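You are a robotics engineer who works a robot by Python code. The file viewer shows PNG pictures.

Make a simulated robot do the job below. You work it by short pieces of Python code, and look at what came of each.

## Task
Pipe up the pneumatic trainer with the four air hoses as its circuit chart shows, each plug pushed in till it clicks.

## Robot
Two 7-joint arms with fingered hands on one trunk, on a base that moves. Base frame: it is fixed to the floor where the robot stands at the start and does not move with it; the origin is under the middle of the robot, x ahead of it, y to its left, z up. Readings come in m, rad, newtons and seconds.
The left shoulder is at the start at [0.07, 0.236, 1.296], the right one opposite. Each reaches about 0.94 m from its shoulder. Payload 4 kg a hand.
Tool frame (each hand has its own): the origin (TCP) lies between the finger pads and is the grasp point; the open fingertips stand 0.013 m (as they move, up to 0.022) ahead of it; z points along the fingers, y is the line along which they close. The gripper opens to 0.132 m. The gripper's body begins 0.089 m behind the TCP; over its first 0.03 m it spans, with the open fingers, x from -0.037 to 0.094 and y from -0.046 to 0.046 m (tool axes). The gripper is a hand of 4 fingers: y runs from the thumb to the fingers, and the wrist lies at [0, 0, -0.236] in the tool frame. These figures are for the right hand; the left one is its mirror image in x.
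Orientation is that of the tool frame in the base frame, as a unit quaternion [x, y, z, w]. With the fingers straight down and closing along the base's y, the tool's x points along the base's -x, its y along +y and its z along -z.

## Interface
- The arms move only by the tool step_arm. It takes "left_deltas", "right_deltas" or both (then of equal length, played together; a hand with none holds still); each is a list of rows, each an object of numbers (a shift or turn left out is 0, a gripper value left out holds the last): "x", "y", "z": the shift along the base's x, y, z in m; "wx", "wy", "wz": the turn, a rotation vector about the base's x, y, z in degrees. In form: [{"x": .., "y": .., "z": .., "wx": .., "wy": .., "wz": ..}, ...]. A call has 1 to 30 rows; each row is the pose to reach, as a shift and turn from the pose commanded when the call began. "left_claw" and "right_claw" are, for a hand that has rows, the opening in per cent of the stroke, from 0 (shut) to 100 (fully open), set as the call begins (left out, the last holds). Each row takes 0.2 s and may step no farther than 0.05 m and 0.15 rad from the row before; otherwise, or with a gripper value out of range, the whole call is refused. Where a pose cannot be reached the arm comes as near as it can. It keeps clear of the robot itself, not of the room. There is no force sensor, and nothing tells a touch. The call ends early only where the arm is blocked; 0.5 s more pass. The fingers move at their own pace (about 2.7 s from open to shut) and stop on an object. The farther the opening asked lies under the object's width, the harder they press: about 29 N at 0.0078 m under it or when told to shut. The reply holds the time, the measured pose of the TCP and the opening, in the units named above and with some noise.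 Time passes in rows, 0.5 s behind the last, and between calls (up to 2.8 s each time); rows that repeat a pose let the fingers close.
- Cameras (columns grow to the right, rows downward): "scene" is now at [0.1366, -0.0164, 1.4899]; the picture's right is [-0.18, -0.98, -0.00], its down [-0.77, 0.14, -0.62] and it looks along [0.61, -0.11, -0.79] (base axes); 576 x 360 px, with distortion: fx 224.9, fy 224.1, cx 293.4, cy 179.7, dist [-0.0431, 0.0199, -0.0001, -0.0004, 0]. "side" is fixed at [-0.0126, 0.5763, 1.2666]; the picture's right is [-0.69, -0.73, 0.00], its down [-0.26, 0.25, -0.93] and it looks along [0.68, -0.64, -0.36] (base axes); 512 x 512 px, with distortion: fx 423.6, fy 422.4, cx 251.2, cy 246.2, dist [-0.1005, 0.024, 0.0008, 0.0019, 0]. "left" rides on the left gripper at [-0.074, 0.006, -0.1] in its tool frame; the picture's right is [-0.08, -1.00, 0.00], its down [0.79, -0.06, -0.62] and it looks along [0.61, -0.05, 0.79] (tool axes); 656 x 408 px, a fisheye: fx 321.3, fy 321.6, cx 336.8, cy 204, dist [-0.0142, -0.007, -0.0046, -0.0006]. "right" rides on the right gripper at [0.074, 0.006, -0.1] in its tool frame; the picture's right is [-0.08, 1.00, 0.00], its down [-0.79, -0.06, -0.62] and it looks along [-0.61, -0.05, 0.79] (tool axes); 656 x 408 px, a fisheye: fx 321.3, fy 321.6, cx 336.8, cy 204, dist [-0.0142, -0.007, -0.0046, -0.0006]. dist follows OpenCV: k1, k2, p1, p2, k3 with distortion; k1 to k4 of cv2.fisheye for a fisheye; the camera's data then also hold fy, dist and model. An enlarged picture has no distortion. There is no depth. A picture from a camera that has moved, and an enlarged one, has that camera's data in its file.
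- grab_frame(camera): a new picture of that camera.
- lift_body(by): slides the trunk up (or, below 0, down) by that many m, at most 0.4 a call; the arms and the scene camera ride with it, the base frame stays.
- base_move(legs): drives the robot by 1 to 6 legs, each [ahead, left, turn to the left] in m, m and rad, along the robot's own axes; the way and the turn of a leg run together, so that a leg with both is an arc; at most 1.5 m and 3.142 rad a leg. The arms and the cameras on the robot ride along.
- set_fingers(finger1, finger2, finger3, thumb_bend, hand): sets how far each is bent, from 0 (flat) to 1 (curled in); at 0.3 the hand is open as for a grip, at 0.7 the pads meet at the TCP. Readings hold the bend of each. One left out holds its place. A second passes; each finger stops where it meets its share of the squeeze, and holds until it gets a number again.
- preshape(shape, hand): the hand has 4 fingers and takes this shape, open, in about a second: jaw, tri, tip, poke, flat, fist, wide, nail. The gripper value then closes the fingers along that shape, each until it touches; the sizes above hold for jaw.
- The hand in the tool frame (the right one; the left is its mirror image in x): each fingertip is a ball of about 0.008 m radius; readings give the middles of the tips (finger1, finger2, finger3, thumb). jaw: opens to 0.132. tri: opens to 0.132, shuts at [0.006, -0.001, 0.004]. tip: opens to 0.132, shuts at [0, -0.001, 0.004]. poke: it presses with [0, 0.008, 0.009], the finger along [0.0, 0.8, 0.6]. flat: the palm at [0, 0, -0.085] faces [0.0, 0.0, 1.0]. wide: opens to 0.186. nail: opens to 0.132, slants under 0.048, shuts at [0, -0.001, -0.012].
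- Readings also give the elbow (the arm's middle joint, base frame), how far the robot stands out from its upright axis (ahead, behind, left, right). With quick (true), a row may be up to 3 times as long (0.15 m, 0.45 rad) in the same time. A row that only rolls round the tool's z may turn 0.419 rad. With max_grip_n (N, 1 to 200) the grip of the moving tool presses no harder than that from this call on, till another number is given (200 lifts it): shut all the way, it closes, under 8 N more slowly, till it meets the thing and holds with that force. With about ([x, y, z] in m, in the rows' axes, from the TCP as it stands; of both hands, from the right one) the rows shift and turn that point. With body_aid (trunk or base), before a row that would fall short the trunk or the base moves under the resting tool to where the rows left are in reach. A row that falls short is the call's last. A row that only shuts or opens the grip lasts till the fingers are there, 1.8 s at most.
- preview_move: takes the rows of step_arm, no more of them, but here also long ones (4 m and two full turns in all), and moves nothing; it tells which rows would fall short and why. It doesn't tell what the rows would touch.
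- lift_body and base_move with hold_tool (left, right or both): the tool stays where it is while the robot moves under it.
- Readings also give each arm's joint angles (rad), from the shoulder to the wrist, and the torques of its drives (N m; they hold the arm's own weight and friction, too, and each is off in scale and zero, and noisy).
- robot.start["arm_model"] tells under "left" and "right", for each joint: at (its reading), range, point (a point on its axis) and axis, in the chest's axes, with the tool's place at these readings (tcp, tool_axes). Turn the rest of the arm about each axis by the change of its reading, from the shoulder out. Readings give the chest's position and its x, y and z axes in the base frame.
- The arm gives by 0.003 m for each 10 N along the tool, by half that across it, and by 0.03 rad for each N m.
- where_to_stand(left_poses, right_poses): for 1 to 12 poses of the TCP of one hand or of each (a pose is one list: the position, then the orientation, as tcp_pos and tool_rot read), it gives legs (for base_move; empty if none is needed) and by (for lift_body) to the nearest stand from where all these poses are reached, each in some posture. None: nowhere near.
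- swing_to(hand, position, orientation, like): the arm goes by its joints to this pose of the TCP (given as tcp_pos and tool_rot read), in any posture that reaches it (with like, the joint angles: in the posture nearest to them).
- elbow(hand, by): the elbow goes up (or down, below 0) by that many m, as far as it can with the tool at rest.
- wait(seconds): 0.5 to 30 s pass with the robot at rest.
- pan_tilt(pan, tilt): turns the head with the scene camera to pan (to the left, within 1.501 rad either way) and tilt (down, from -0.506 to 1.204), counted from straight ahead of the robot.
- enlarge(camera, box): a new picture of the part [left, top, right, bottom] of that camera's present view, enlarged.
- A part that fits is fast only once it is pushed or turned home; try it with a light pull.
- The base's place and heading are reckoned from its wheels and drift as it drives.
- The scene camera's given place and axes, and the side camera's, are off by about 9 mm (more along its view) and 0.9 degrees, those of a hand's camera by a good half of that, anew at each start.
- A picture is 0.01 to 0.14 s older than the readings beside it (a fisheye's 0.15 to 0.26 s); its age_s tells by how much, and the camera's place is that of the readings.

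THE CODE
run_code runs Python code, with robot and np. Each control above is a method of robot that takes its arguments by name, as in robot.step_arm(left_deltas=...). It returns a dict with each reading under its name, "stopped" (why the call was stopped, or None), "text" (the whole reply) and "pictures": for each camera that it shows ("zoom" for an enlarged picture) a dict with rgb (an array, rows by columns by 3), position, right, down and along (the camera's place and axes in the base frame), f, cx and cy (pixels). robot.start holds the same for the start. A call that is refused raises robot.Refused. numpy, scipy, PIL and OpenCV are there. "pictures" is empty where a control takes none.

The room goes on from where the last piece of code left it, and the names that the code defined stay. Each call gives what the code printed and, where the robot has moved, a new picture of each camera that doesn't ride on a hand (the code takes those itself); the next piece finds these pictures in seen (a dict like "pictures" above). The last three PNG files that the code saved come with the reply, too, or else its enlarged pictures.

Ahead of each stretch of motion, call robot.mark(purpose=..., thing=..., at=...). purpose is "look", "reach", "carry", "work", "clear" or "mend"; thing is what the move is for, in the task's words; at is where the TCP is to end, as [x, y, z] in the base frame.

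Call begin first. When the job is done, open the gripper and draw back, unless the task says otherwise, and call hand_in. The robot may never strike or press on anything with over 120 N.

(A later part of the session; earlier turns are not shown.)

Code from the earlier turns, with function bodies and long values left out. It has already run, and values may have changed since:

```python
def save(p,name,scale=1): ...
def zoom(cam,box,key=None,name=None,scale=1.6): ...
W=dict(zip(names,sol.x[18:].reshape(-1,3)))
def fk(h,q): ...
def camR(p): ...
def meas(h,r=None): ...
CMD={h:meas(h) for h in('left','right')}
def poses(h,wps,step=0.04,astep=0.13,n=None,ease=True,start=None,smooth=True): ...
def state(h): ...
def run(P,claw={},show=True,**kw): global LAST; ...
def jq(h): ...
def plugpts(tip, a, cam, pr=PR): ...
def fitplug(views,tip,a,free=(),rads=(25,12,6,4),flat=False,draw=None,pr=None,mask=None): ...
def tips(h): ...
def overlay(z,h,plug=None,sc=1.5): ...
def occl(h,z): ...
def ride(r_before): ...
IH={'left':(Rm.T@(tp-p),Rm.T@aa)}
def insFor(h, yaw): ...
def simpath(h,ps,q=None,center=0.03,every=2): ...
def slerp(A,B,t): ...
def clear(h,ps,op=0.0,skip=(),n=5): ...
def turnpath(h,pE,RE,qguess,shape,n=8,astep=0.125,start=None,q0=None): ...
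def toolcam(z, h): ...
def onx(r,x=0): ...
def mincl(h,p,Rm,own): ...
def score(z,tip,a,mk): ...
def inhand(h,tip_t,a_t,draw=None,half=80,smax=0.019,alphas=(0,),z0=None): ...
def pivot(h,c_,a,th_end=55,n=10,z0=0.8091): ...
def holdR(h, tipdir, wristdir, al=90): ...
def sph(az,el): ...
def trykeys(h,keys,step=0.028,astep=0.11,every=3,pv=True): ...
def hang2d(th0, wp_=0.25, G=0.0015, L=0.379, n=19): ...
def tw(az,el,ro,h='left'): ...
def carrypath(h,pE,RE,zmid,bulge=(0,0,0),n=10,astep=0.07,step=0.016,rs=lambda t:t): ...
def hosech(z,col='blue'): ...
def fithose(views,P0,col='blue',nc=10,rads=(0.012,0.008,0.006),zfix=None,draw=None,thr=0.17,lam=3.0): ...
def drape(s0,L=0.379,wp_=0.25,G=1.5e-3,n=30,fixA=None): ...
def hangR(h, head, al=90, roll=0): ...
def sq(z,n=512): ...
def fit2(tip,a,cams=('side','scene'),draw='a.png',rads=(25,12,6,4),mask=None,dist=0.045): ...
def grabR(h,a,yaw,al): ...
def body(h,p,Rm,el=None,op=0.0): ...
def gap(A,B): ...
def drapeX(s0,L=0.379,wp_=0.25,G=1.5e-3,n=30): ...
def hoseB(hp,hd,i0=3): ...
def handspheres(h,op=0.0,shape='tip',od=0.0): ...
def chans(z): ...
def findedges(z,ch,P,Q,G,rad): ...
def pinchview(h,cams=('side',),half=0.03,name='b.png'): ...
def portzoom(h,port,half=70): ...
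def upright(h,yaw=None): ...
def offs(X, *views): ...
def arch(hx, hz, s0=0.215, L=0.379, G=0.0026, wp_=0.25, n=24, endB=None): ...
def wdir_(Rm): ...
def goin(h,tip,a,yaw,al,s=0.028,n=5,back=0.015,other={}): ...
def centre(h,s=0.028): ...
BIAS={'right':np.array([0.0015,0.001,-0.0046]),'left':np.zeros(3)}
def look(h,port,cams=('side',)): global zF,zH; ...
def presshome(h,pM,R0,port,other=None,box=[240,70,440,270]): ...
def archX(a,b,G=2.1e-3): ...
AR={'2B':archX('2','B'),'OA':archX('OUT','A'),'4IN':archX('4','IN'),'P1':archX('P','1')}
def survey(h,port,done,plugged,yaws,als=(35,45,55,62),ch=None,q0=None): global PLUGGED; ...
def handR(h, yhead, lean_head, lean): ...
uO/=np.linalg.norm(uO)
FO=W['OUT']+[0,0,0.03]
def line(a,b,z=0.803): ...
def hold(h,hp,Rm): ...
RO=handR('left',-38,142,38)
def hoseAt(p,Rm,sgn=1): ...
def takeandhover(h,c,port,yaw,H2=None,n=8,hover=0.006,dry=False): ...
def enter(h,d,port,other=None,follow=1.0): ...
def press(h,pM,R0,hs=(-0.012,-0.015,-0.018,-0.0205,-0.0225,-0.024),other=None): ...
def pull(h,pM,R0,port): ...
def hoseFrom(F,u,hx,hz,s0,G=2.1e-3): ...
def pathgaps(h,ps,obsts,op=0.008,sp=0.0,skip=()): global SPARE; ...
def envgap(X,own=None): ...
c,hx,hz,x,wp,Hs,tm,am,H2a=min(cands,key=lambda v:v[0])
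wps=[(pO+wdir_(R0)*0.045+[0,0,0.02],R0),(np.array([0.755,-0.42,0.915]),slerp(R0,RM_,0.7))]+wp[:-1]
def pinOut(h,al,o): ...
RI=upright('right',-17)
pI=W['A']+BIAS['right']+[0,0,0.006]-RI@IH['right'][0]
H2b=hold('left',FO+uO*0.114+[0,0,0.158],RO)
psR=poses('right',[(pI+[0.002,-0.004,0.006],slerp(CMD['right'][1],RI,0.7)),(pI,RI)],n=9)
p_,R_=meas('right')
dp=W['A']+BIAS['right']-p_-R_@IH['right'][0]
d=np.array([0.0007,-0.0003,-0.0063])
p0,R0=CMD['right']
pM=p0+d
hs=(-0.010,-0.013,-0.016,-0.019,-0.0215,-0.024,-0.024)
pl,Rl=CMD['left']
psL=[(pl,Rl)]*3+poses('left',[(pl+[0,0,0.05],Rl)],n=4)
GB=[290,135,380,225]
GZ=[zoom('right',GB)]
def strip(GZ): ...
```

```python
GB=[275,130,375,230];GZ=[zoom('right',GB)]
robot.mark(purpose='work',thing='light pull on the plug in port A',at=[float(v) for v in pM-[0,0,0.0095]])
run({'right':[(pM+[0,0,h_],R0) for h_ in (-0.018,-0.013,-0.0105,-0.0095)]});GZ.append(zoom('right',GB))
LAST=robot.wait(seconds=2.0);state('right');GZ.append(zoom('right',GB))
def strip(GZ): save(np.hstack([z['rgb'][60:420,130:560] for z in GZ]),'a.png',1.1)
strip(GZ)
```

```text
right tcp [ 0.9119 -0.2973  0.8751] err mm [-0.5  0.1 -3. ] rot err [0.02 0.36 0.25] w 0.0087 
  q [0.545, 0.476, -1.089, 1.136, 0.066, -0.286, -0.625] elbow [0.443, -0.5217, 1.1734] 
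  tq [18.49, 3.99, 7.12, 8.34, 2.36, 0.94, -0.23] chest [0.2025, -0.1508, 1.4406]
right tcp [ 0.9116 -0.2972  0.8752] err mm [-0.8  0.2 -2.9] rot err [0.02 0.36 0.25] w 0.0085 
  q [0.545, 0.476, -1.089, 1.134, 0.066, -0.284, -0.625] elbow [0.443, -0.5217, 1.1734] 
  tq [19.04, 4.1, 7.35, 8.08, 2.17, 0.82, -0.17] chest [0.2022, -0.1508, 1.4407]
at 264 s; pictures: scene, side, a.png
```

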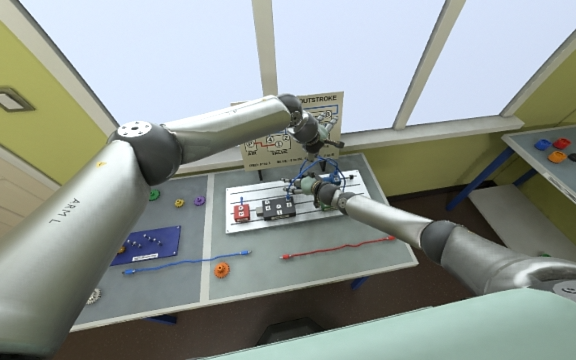

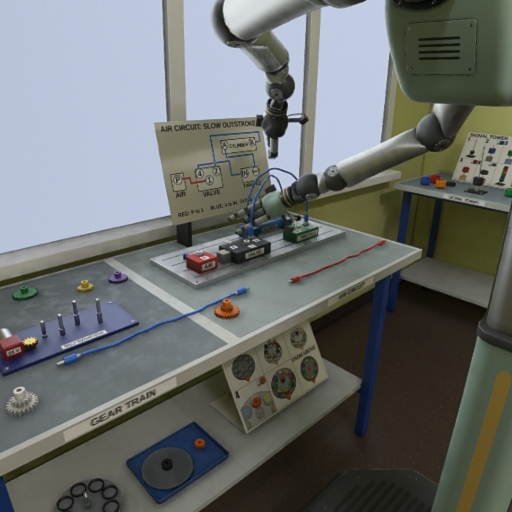

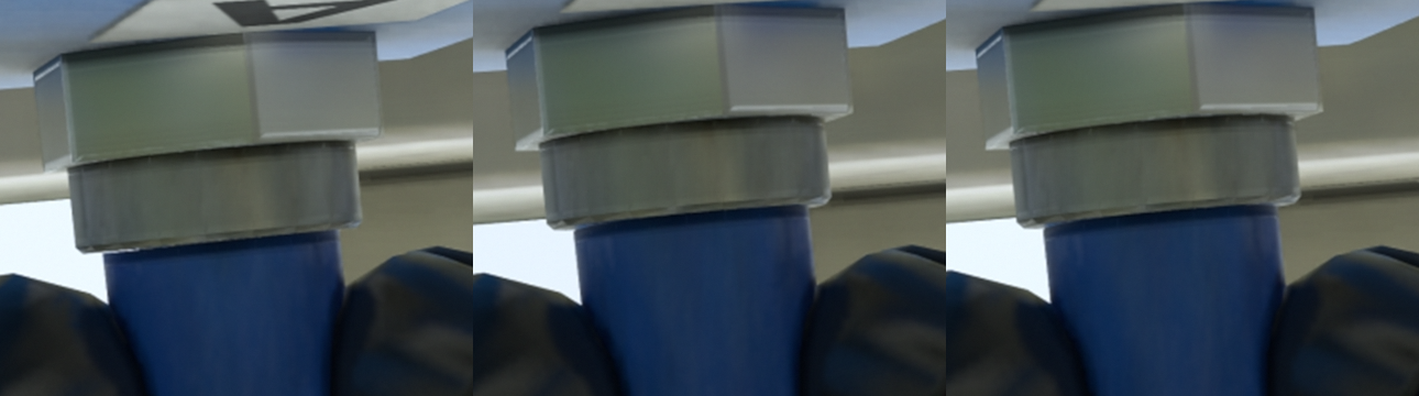

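```python
GZ=[GZ[-1]]
run({'right':[(pM+[0,0,h_],R0) for h_ in (-0.008,-0.0065,-0.0065)]});GZ.append(zoom('right',GB))
run({'right':[(pM+[0,0,h_],R0) for h_ in (-0.005,-0.004,-0.004)]});GZ.append(zoom('right',GB))
strip(GZ)
```

```text
right tcp [ 0.9114 -0.2971  0.8755] err mm [-1.   0.3 -5.6] rot err [-0.1   0.49  0.19] w 0.0083 
  q [0.545, 0.478, -1.089, 1.143, 0.063, -0.291, -0.625] elbow [0.4461, -0.5213, 1.175] 
  tq [20.73, 3.93, 8.86, 9.99, 2.85, 1.18, -0.21] chest [0.203, -0.1509, 1.4406]
right tcp [ 0.9121 -0.2957  0.8774] err mm [-0.3  1.7 -6.2] rot err [-0.1   0.49  0.19] w 0.0079 
  q [0.545, 0.483, -1.087, 1.154, 0.061, -0.297, -0.623] elbow [0.4439, -0.5196, 1.1735] 
  tq [22.0, 4.08, 9.22, 10.6, 3.09, 1.38, -0.19] chest [0.2046, -0.1505, 1.4398]
at 266 s; pictures: scene, side, a.png
```

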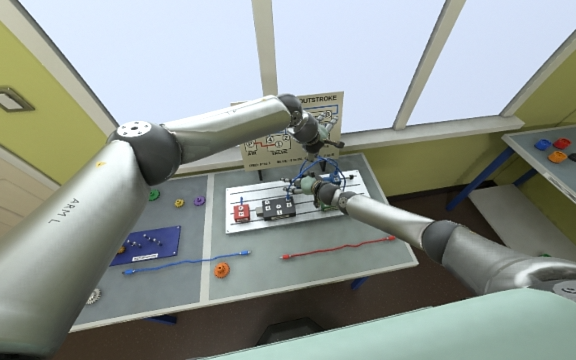

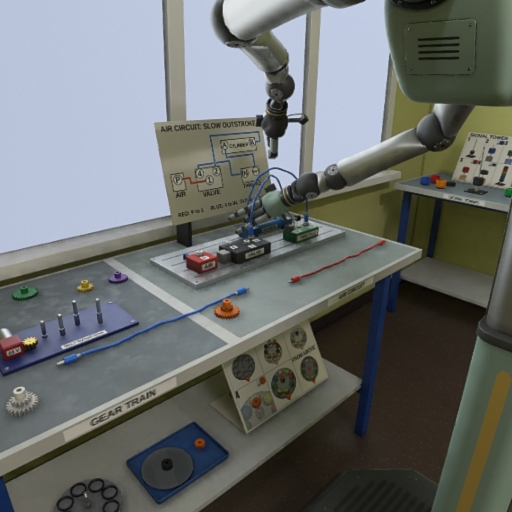

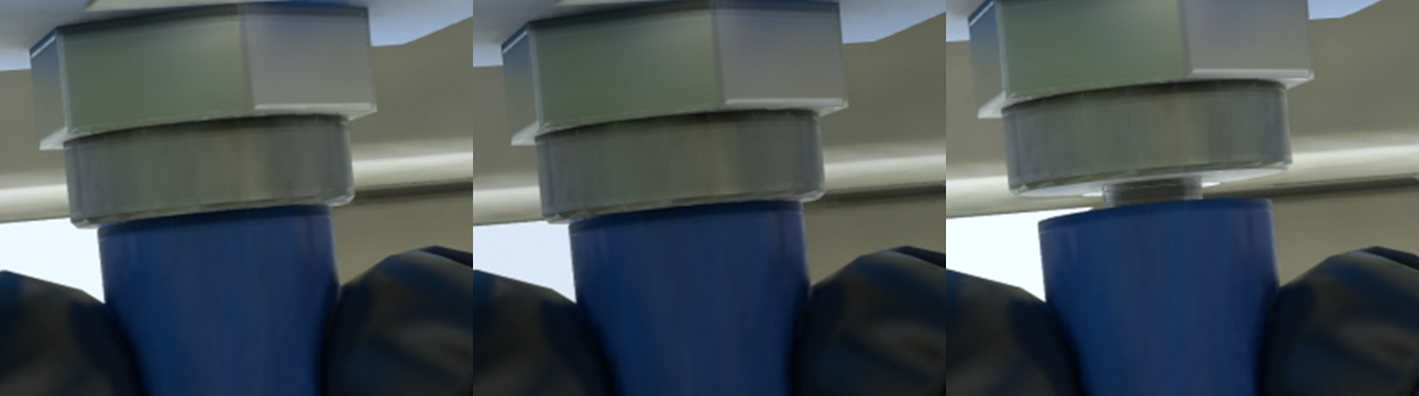

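```python
GZ=[GZ[-1]]
run({'right':[(pM+[0,0,h_],R0) for h_ in (-0.0028,-0.0015,-0.0015,-0.0015)]});GZ.append(zoom('right',GB))
strip(GZ)
```

```text
right tcp [ 0.9132 -0.2972  0.8863] err mm [0.8 0.2 0.2] rot err [0.17 0.12 0.05] w 0.008 
  q [0.546, 0.492, -1.082, 1.173, 0.059, -0.305, -0.621] elbow [0.4443, -0.5235, 1.1755] 
  tq [16.09, 4.0, 6.04, 5.96, 1.38, 0.08, -0.14] chest [0.2019, -0.1517, 1.4404]
at 267 s; pictures: scene, side, a.png
```

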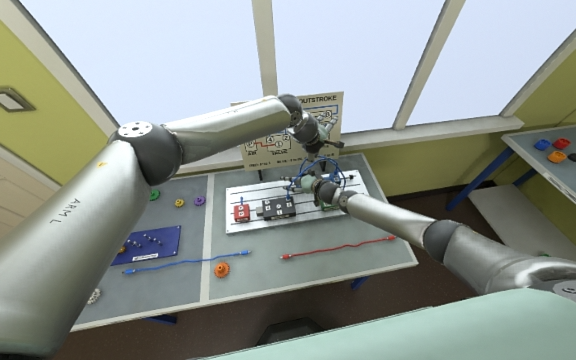

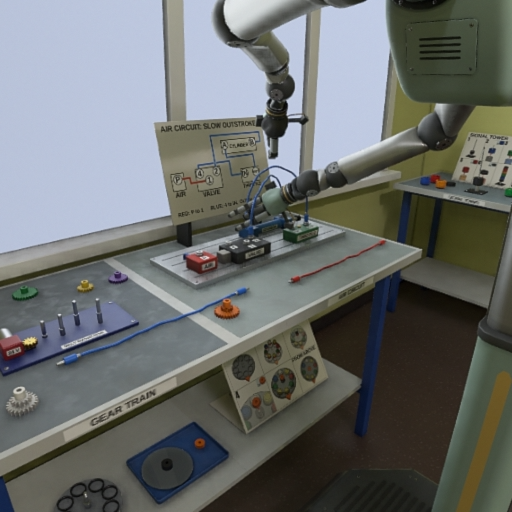

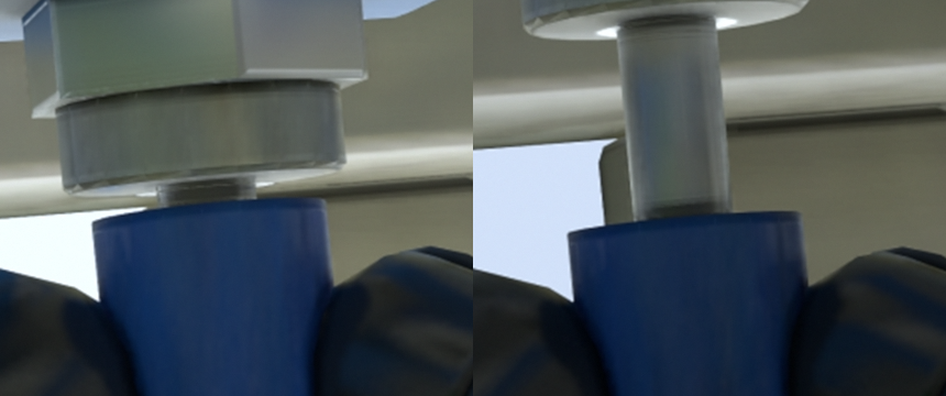

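```python
robot.mark(purpose='mend',thing='plug for port A, lift clear',at=[float(v) for v in pM+[0,0,0.005]])
run({'right':[(pM+[0,0,h_],R0) for h_ in (0.002,0.005,0.005)]})
IH['right']=inhand('right',*IH['right'],draw='a.png',z0=portzoom('right','A',100))
p_,R_=meas('right');dp=W['A']+BIAS['right']-p_-R_@IH['right'][0];print('predicted port-tip',dp*1e3)
```

```text
right tcp [ 0.9125 -0.2975  0.8929] err mm [ 0.1 -0.1  0.3] rot err [-0.   0.2  0.1] w 0.008 
  q [0.546, 0.504, -1.079, 1.201, 0.051, -0.325, -0.62] elbow [0.4421, -0.5289, 1.1775] 
  tq [16.84, 3.91, 6.64, 6.38, 1.41, 0.49, -0.13] chest [0.2018, -0.1518, 1.4404]
right tip(tool) [ 0.0221 -0.0018  0.0211] axis [ 0.8277 -0.032   0.5602] alpha 55.9 pinch s 0.028 off [-0.0011  0.0008  0.0017] 0.002 gap 0.0238 score 36.0 | base [ 0.9183 -0.2967  0.8629] [ 0.022   0.002  -0.9998]
predicted port-tip [-1.1546  0.648  -5.0523]
at 268 s; pictures: scene, side, a.png
```

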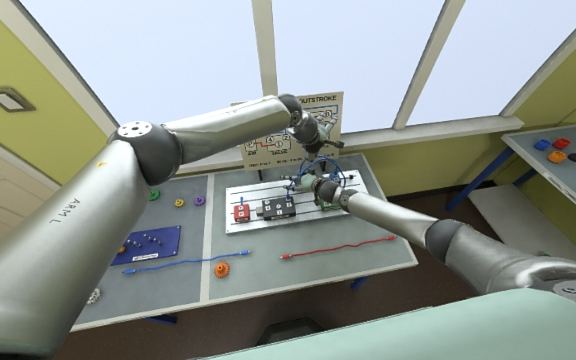

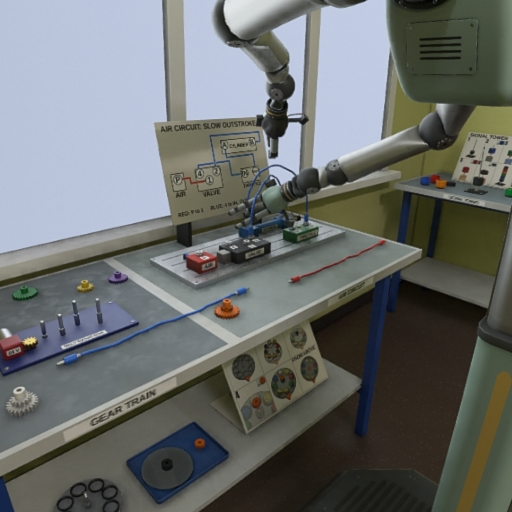

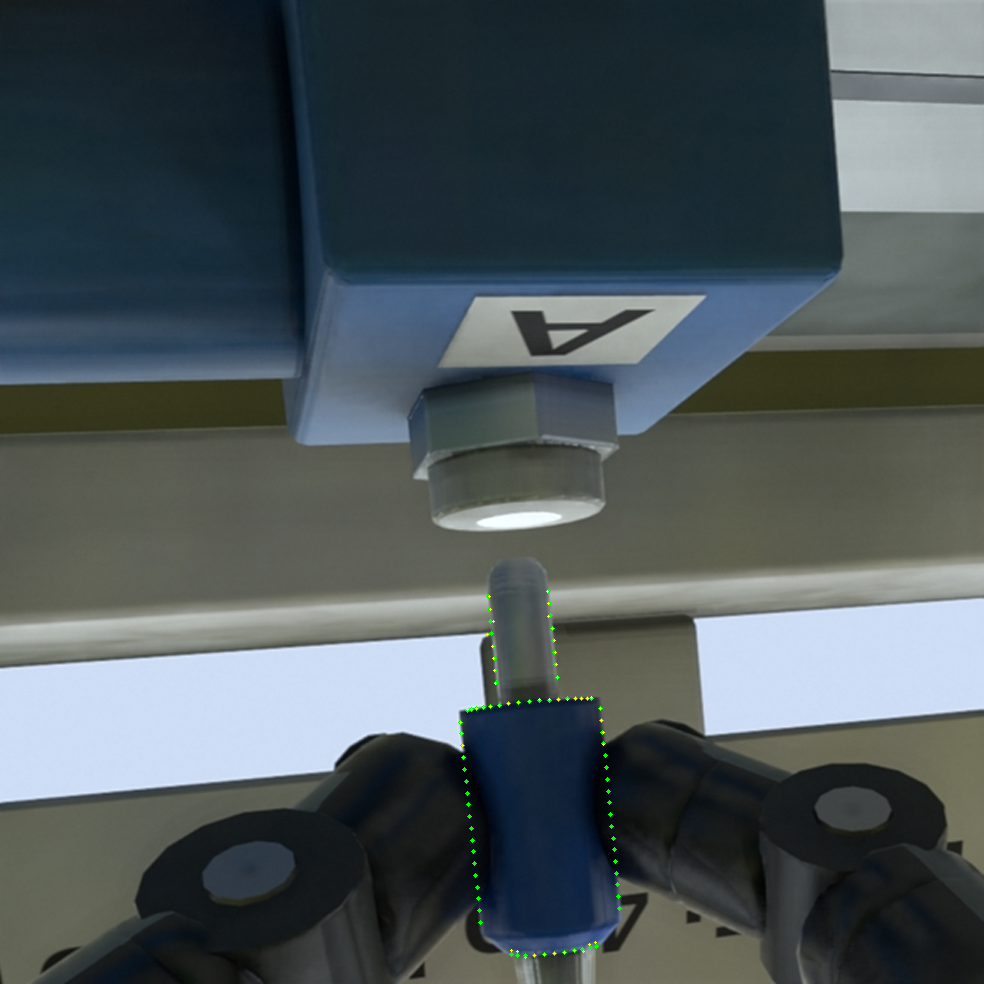

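```python
pM=pM+np.array([-0.0006,0.0005,0]);wd=wdir_(R0)
def pr_(h_): return (pM+[0,0,h_]+wd*max(0,-h_-0.014)*0.10,R0)
robot.mark(purpose='work',thing='second blue hose, plug into port A',at=[float(v) for v in pM-[0,0,0.014]])
run({'right':[pr_(h_) for h_ in (0.002,-0.001,-0.004,-0.008,-0.012,-0.016,-0.020,-0.024,-0.027,-0.027)]});GZ=[zoom('right',GB)]
if LAST['right_gripper_width']>0.006:
    run({'right':[pr_(h_) for h_ in (-0.029,-0.031,-0.031)]});GZ.append(zoom('right',GB))
strip(GZ);IH['right']=inhand('right',*IH['right'],draw='b.png')
```

```text
right tcp [ 0.9131 -0.297   0.8736] err mm [ 2.5  0.3 13. ] rot err [ 0.32 -0.89  0.03] w 0.0086 
  q [0.543, 0.452, -1.089, 1.089, 0.093, -0.246, -0.637] elbow [0.4464, -0.512, 1.1707] 
  tq [4.16, 2.38, -1.08, 0.97, -3.09, -1.48, -0.14] chest [0.1964, -0.1507, 1.441]
right tcp [ 0.9135 -0.2973  0.8731] err mm [ 3.3  0.1 16.5] rot err [ 0.48 -1.28  0.08] w 0.0088 
  q [0.543, 0.449, -1.089, 1.079, 0.096, -0.237, -0.637] elbow [0.4451, -0.512, 1.1731] 
  tq [0.53, 2.59, -3.05, -0.01, -4.1, -2.09, -0.09] chest [0.1962, -0.1519, 1.4406]
right tip(tool) [ 0.0212 -0.0012  0.0195] axis [ 0.8487 -0.0259  0.5283] alpha 58.1 pinch s 0.0265 off [-0.0013  0.0005  0.0021] 0.0025 gap 0.024 score 39.5 | base [ 0.919  -0.2961  0.8449] [ 0.0096  0.005  -0.9999]
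at 271 s; pictures: scene, side, a.png, b.png
```

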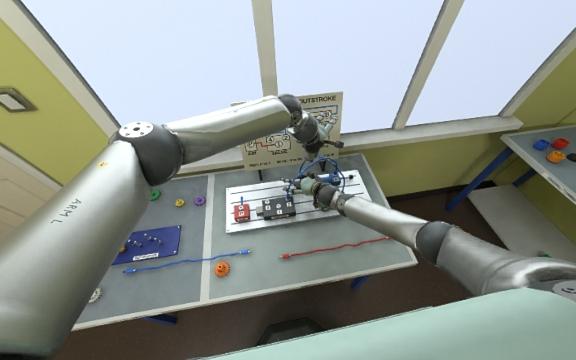

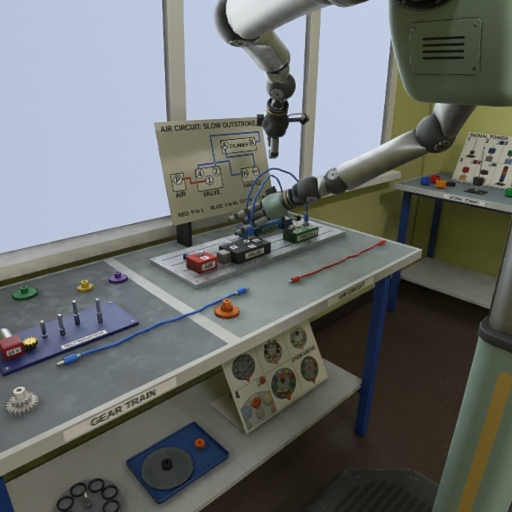

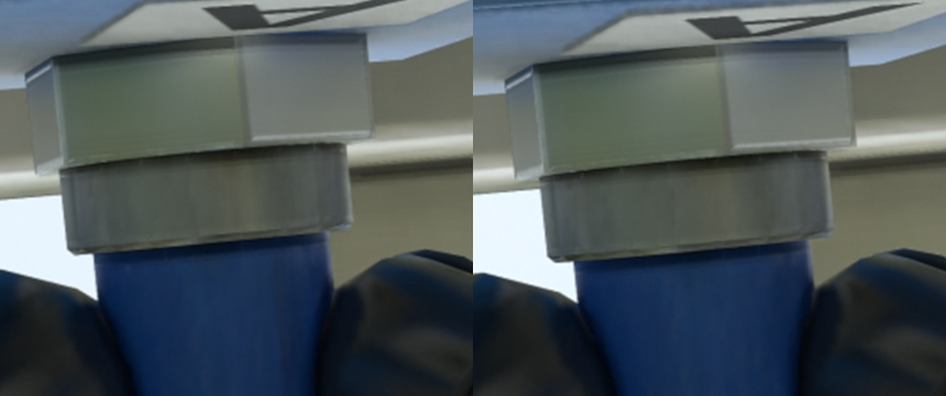

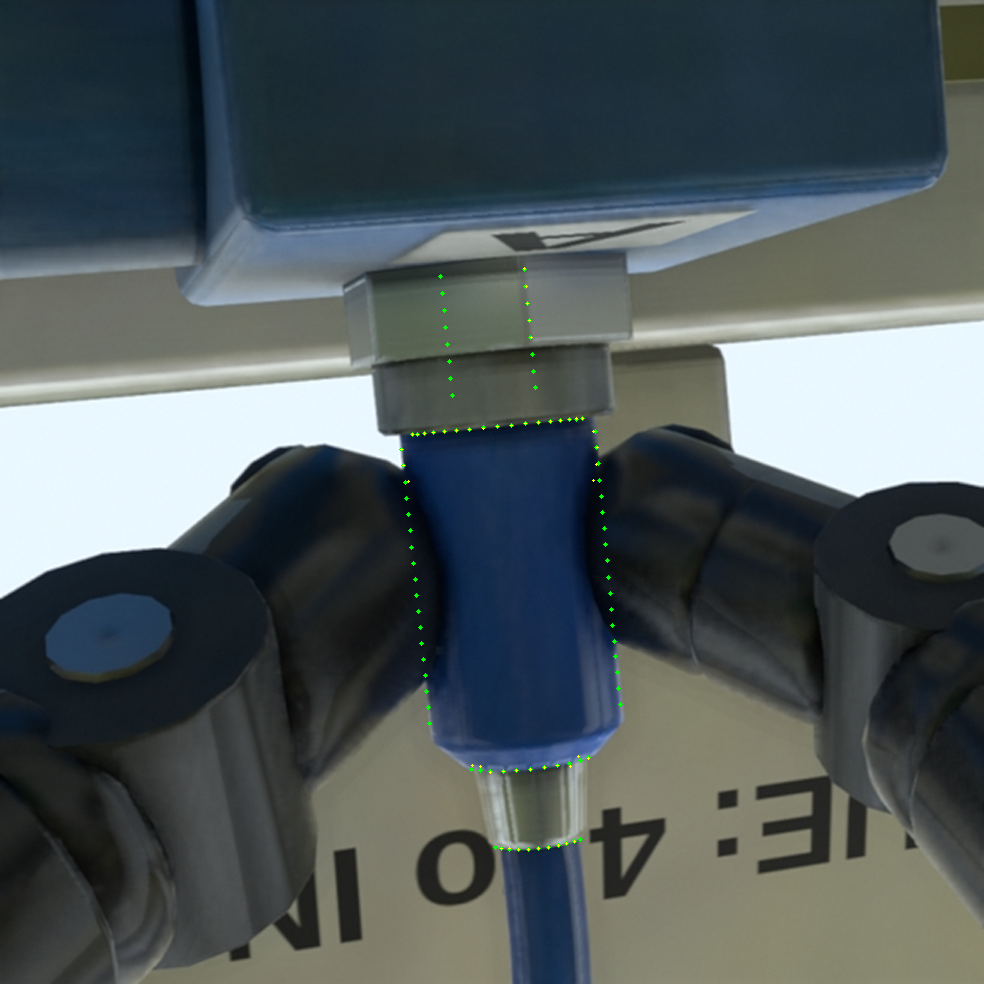

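```python
import inspect,time
print(pM, CMD['right'][0]-pM)
GZ=[zoom('right',GB)]
state('right')
robot.mark(purpose='work',thing='light pull on the plug in port A',at=[float(v) for v in pr_(-0.006)[0]])
run({'right':[pr_(h_) for h_ in (-0.025,-0.019,-0.0135,-0.010,-0.008,-0.0065,-0.0065)]})
GZ.append(zoom('right',GB));strip(GZ)
```

```text
[ 0.9118 -0.2969  0.8876] [-0.0016 -0.0005 -0.031 ]
right tcp [ 0.9135 -0.2973  0.8731] err mm [ 3.3  0.1 16.5] rot err [ 0.48 -1.28  0.08] w 0.0088 
  q [0.543, 0.449, -1.089, 1.079, 0.096, -0.237, -0.637] elbow [0.4451, -0.512, 1.1731] 
  tq [0.53, 2.59, -3.05, -0.01, -4.1, -2.09, -0.09] chest [0.1962, -0.1519, 1.4406]
right tcp [ 0.9139 -0.2963  0.8778] err mm [ 2.1  0.6 -3.3] rot err [-0.01  0.25  0.09] w 0.0084 
  q [0.541, 0.478, -1.082, 1.148, 0.065, -0.293, -0.63] elbow [0.4416, -0.5205, 1.1764] 
  tq [23.4, 1.96, 9.13, 11.4, 3.09, 1.95, -0.14] chest [0.2024, -0.152, 1.4403]
at 273 s; pictures: scene, side, a.png
```

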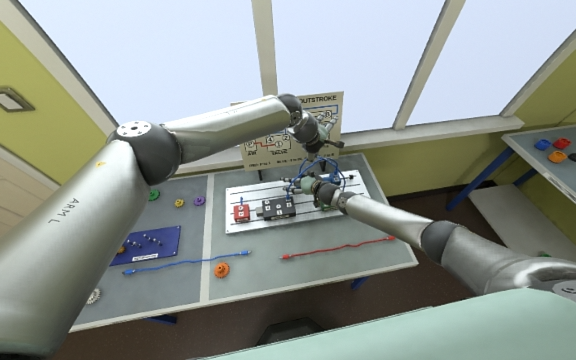

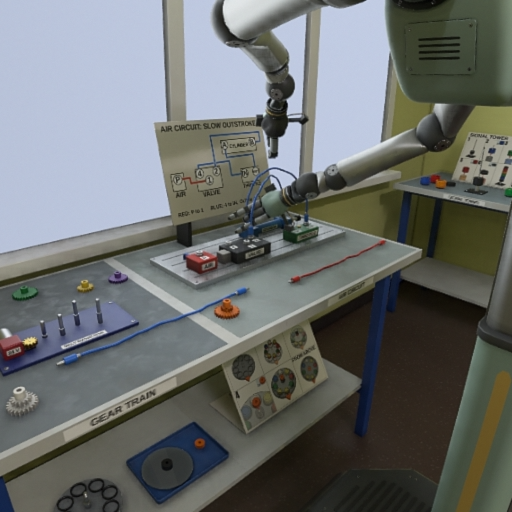

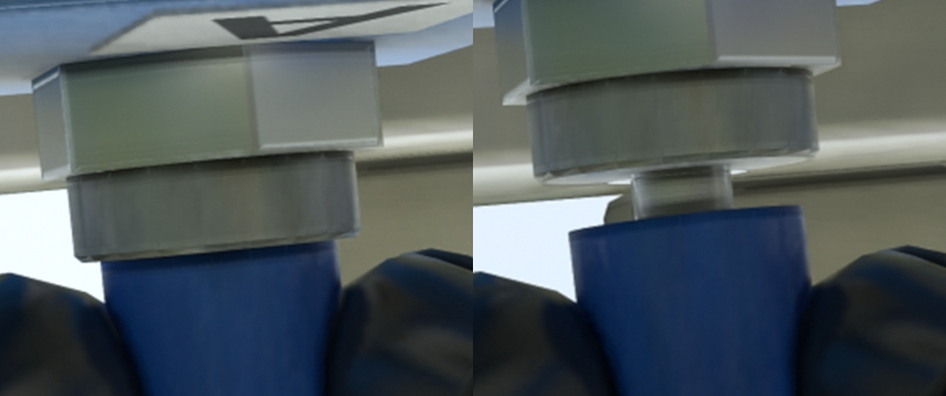

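```python
import linecache
LOG=[]
def lg(h,tag):
    p,Rm=meas(h);LOG.append((tag,p.copy(),(p-CMD[h][0]).copy(),np.array(LAST[h+'_joint angles']),np.array(LAST[h+'_joint torques']),np.array(LAST['chest position'])))
    print(tag,'z',p[2],'err',((p-CMD[h][0])*1e3).round(1),'tq',LAST[h+'_joint torques'],'ch',LAST['chest position'],'w',LAST[h+'_gripper_width'])
lg('right',-0.0065)
GZ=[GZ[-1]]
robot.mark(purpose='mend',thing='plug for port A, lift clear',at=[float(v) for v in pM+[0,0,0.004]])
run({'right':[pr_(h_) for h_ in (-0.0052,-0.004,-0.004)]},show=False);lg('right',-0.004);GZ.append(zoom('right',GB))
run({'right':[pr_(h_) for h_ in (-0.0028,-0.0015,-0.0015)]},show=False);lg('right',-0.0015);GZ.append(zoom('right',GB))
strip(GZ)
```

```text
-0.0065 z 0.8778 err [ 2.1  0.6 -3.3] tq [23.4, 1.96, 9.13, 11.4, 3.09, 1.95, -0.14] ch [0.2024, -0.152, 1.4403] w 0.0084
-0.004 z 0.8845 err [ 1.3 -0.3  0.9] tq [14.98, 3.02, 5.15, 7.04, 0.92, 0.25, -0.22] ch [0.2008, -0.1511, 1.4389] w 0.0085
-0.0015 z 0.8855 err [ 1.4 -0.7 -0.6] tq [15.38, 3.59, 5.59, 8.22, 1.05, 0.56, -0.15] ch [0.2013, -0.1511, 1.4388] w 0.0085
at 275 s; pictures: scene, side, a.png
```

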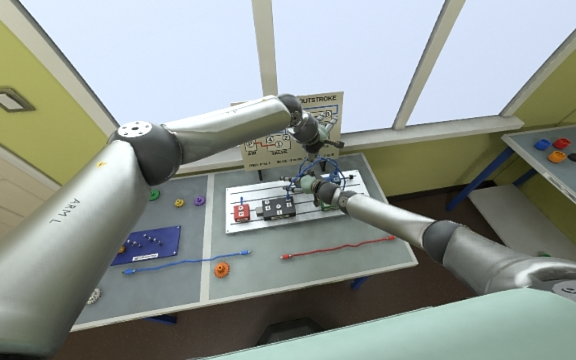

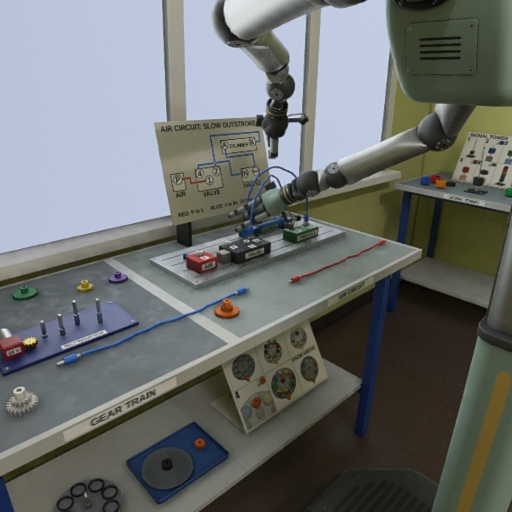

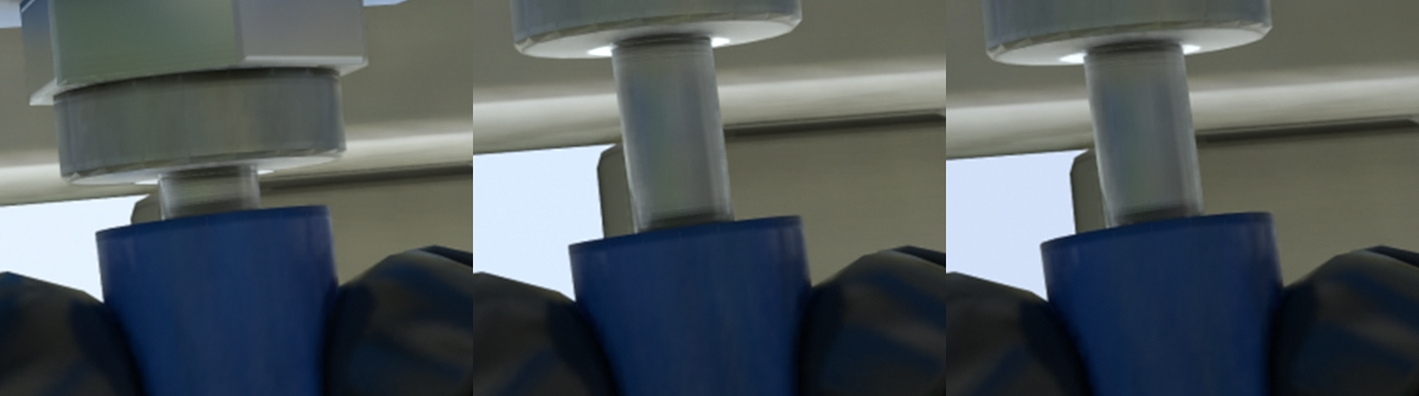

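```python
def Fest(h,T0,r=None):
    r=r or LAST;q=np.array(r[h+'_joint angles']);t,Rm,P,A=fk(h,q)
    J=np.vstack([np.cross(A,t-P).T,A.T]);dT=np.array(r[h+'_joint torques'])-T0
    M=np.vstack([J.T,np.c_[np.zeros((3,3)),np.eye(3)*3],np.c_[np.eye(2)*0.03,np.zeros((2,4))]]);return np.linalg.lstsq(M,np.r_[dT,np.zeros(5)],rcond=None)[0][:3]
run({'right':[pr_(h_) for h_ in (0.002,0.0045,0.0045)]},show=False);lg('right',0.0045);z0=zoom('right',[255,90,395,230])
save(z0,'b.png',1.0)
IH['right']=inhand('right',*IH['right'],draw='a.png',z0=portzoom('right','A',100))
p_,R_=meas('right');dp=W['A']+BIAS['right']-p_-R_@IH['right'][0];print('predicted port-tip',dp*1e3)
```

```text
0.0045 z 0.8917 err [ 0.4  0.8 -0.4] tq [16.49, 3.86, 6.49, 7.28, 1.17, 0.35, -0.11] ch [0.2009, -0.1509, 1.4389] w 0.0085
right tip(tool) [ 0.0218 -0.0019  0.0208] axis [ 0.8269 -0.0579  0.5593] alpha 55.9 pinch s 0.0275 off [-0.001   0.0008  0.0016] 0.0019 gap 0.0242 score 35.0 | base [ 0.9179 -0.2954  0.8621] [ 0.0293 -0.022  -0.9993]
predicted port-tip [-0.7157 -0.6514 -4.2913]
at 276 s; pictures: scene, side, b.png, a.png
```

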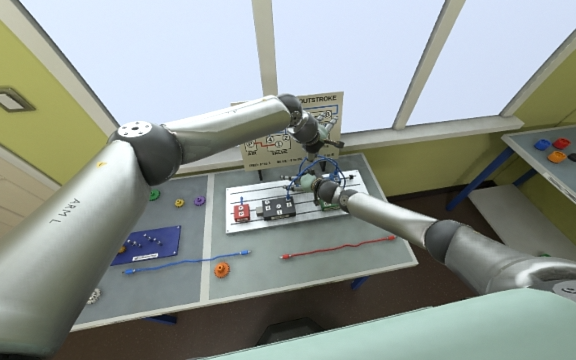

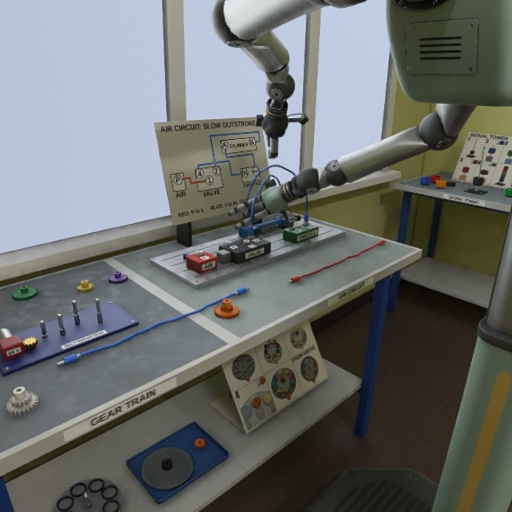

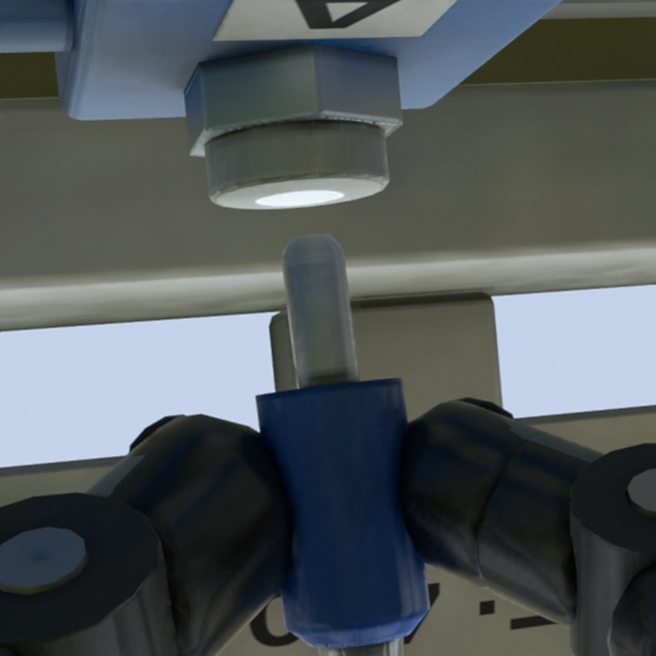

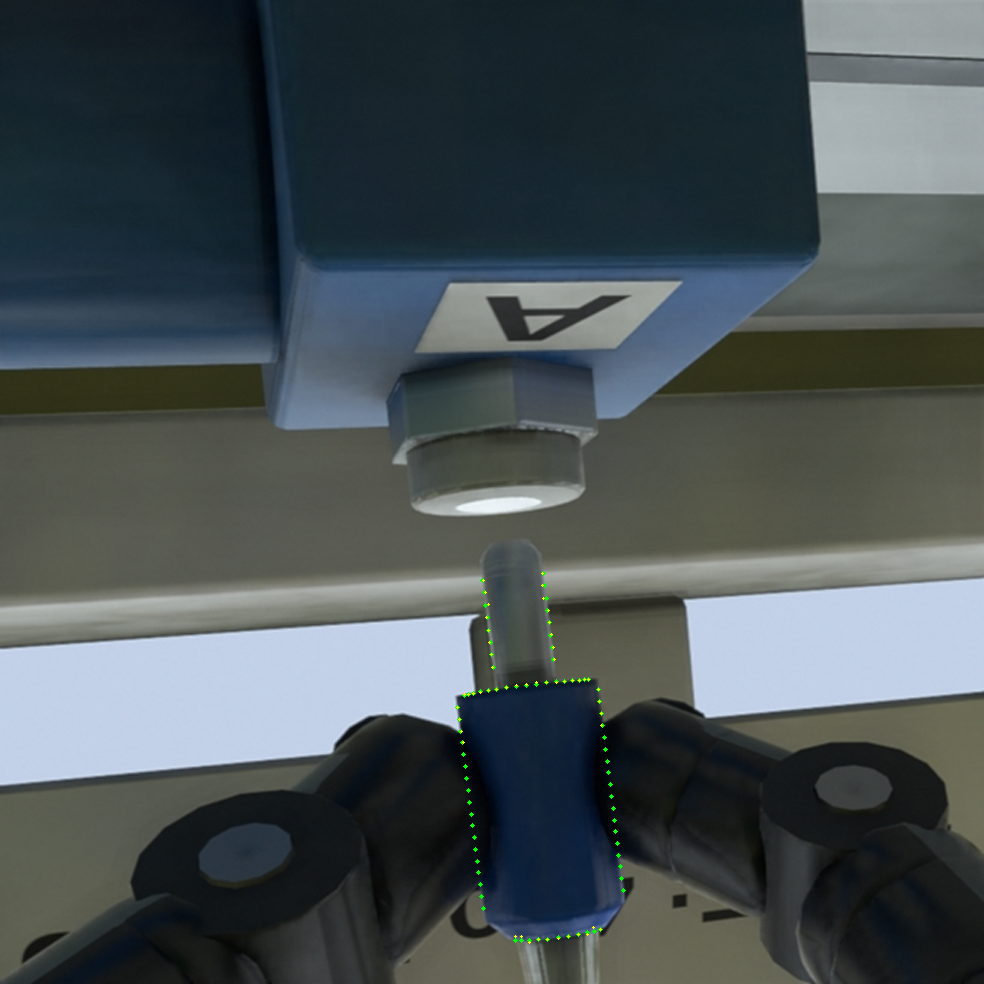

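```python
pM=pM+np.array([-0.0004,-0.0005,0])
robot.mark(purpose='work',thing='second blue hose, plug into port A',at=[float(v) for v in pM-[0,0,0.014]])
run({'right':[pr_(h_) for h_ in (0.002,-0.001,-0.004,-0.007,-0.007)]},show=False);lg('right',-0.007);T0=LOG[-1][4].copy()
GB2=[295,135,365,205]
GZ=[zoom('right',GB2)]
if abs(LOG[-1][2][2])<0.0025:
    for h_ in (-0.011,-0.014,-0.017,-0.020,-0.023):
        run({'right':[pr_(h_),pr_(h_)]},show=False);lg('right',h_);print('   F',Fest('right',T0).round(1));GZ.append(zoom('right',GB2))
def grid(GZ,nc=3,sc=0.9):
    ims=[z['rgb'] for z in GZ];ims+= [np.zeros_like(ims[0])]*(-len(ims)%nc)
    save(np.vstack([np.hstack(ims[i:i+nc]) for i in range(0,len(ims),nc)]),'a.png',sc)
grid(GZ,3,0.8)
```

```text
-0.007 z 0.8825 err [ 0.9 -0.2  1.9] tq [13.29, 3.43, 4.37, 5.17, 0.44, 0.05, -0.2] ch [0.2005, -0.1508, 1.4405] w 0.0085
-0.011 z 0.8789 err [1.8 1.3 2.3] tq [12.43, 4.7, 3.24, 5.68, 0.04, -0.23, -0.2] ch [0.2005, -0.1507, 1.4404] w 0.0085
   F [-6.5 -2.   3.7]
-0.014 z 0.8785 err [ 1.5 -0.1  4.9] tq [11.03, 3.57, 2.94, 3.62, -0.48, -0.58, -0.17] ch [0.1986, -0.1506, 1.4404] w 0.0085
   F [ 1.8  0.5 -5.2]
-0.017 z 0.878 err [2.  0.8 7.4] tq [8.81, 3.24, 0.85, 2.74, -1.27, -0.91, -0.17] ch [0.1984, -0.1503, 1.4397] w 0.0087
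   F [ 1.9  1.4 -9.2]
-0.02 z 0.8734 err [2.6 1.1 5.8] tq [9.65, 3.84, 1.85, 3.52, -0.8, -0.84, -0.15] ch [0.1989, -0.1508, 1.441] w 0.0087
   F [-0.9  0.1 -5.2]
-0.023 z 0.8732 err [2.7 1.2 8.6] tq [7.42, 3.06, 0.49, 2.58, -1.75, -1.02, -0.16] ch [0.1979, -0.1512, 1.4409] w 0.0087
   F [  0.6   1.6 -10. ]
at 279 s; pictures: scene, side, a.png
```

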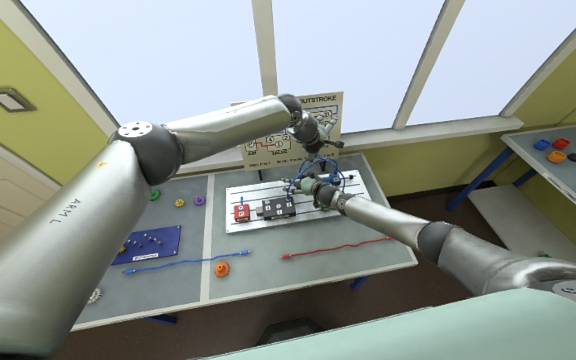

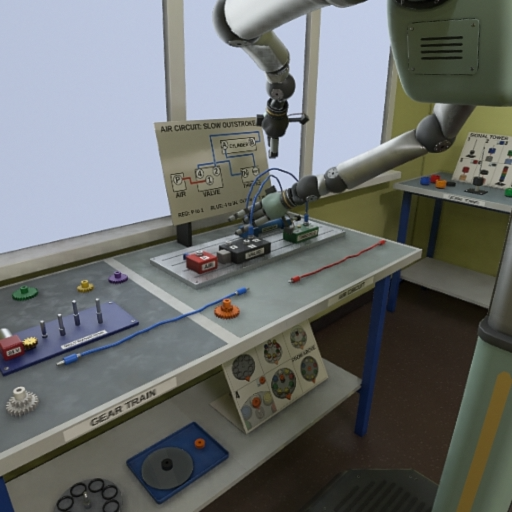

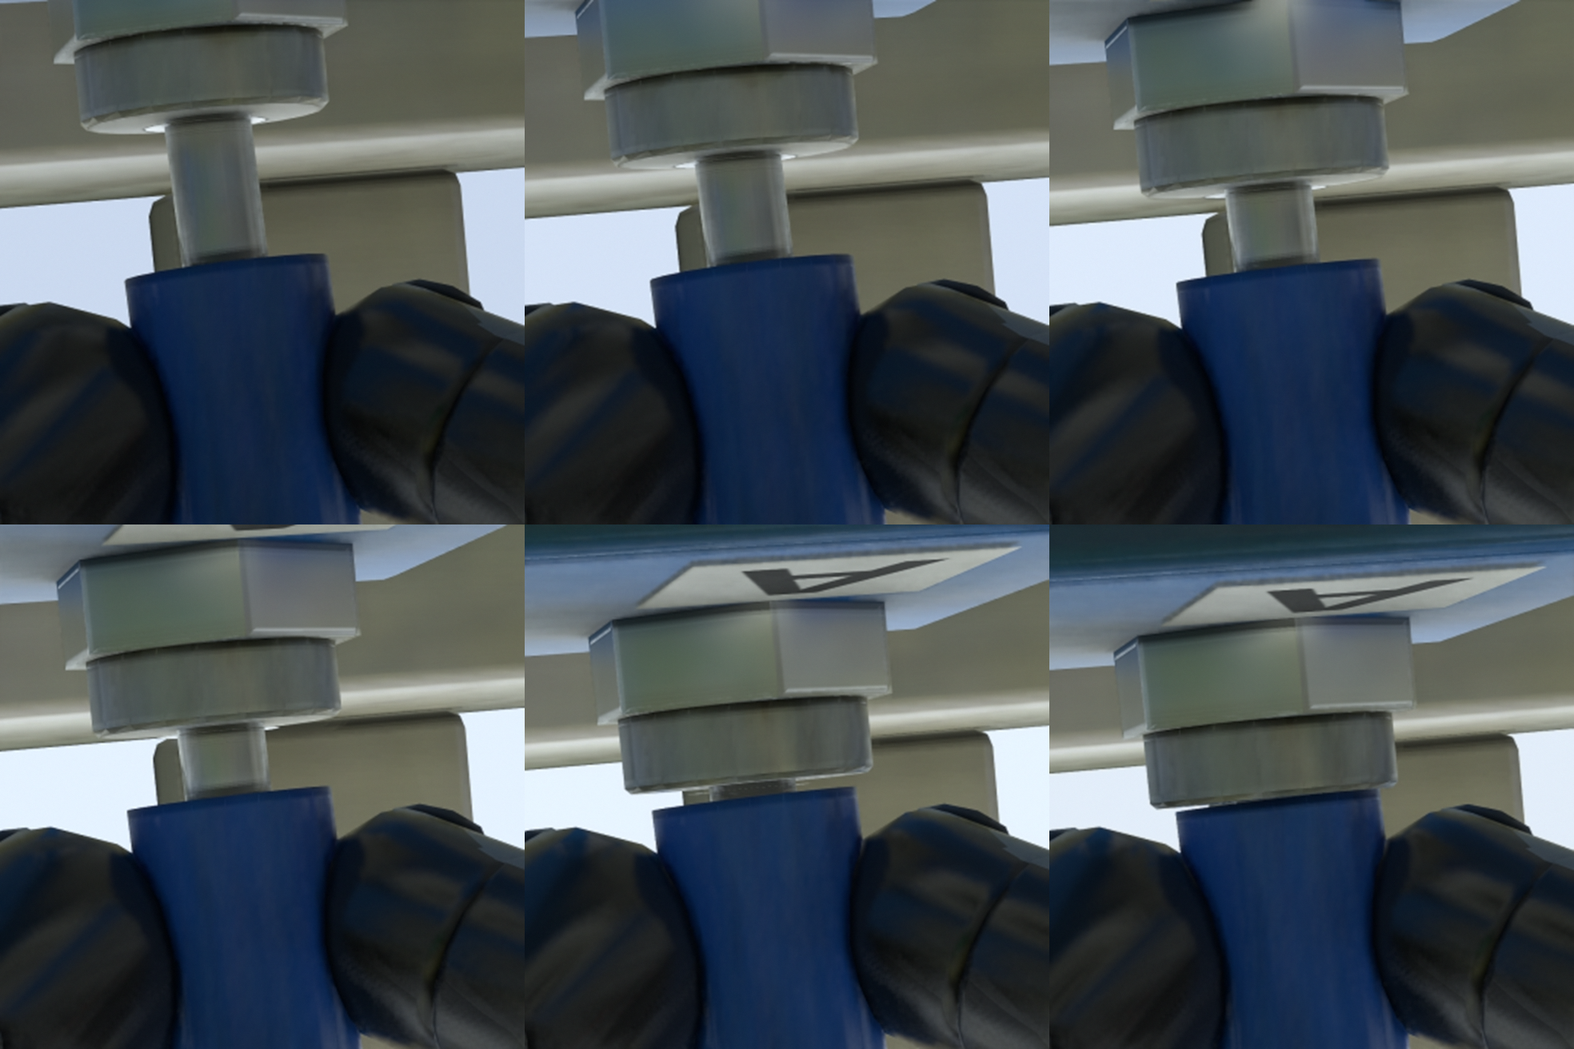

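```python
run({'right':[pr_(h_) for h_ in (-0.0255,-0.027,-0.027)]},show=False);lg('right',-0.027);GZ=[zoom('right',GB2)]
robot.mark(purpose='work',thing='light pull on the plug in port A',at=[float(v) for v in pr_(-0.0115)[0]])
run({'right':[pr_(h_) for h_ in (-0.021,-0.015,-0.012,-0.012)]},show=False);lg('right',-0.012);GZ.append(zoom('right',GB2))
grid(GZ,2,0.8)
print(wp if 'wp' in globals() else None)
print([(p.round(3)) for p,Rm in wps] if 'wps' in globals() else None)
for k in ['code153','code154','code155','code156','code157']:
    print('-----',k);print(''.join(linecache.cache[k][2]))
```

```text
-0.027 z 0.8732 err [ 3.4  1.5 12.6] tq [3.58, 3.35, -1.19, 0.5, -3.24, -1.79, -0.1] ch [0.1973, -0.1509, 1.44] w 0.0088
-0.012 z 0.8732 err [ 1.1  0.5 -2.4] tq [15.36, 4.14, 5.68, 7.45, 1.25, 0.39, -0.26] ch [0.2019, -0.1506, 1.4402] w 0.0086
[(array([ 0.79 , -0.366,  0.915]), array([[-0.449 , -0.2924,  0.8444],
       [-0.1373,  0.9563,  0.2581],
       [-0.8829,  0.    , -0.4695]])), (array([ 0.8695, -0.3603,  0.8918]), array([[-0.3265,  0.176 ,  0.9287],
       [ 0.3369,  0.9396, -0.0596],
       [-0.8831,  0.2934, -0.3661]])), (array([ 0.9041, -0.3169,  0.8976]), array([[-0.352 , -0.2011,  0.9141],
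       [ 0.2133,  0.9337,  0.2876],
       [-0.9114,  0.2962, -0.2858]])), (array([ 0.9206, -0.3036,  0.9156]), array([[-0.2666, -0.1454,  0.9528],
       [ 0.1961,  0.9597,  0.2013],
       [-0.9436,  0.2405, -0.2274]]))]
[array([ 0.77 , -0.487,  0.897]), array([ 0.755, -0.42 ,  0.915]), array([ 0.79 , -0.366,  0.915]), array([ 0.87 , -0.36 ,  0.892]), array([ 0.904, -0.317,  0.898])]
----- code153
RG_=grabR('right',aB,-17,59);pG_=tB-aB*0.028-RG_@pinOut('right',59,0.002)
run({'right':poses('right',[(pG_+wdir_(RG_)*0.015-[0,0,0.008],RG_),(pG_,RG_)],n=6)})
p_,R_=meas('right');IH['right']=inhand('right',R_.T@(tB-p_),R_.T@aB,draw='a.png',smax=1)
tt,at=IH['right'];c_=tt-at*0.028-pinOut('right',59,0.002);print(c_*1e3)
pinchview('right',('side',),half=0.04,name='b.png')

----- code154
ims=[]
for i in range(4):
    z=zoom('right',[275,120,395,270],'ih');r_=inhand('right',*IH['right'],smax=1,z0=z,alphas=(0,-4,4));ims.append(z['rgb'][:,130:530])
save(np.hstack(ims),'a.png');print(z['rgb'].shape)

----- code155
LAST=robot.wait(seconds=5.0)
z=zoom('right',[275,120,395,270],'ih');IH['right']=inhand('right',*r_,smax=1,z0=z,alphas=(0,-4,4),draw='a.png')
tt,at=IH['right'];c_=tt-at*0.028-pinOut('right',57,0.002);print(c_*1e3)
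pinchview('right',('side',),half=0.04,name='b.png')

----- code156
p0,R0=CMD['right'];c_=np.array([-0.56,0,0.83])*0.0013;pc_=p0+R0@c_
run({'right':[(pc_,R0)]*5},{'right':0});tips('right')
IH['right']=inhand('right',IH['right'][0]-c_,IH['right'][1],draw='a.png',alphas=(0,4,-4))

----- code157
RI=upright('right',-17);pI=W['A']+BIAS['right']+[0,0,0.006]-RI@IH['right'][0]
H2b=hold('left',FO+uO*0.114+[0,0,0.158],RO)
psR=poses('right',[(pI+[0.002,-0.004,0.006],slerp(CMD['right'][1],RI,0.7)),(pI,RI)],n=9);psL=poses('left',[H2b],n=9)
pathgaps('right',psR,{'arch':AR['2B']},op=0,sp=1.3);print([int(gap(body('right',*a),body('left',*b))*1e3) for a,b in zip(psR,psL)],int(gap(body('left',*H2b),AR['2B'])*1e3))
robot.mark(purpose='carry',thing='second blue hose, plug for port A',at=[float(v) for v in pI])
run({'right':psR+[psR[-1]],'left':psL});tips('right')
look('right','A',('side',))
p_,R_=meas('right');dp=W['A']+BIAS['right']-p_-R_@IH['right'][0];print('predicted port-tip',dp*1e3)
at 281 s; pictures: scene, side, a.png
```

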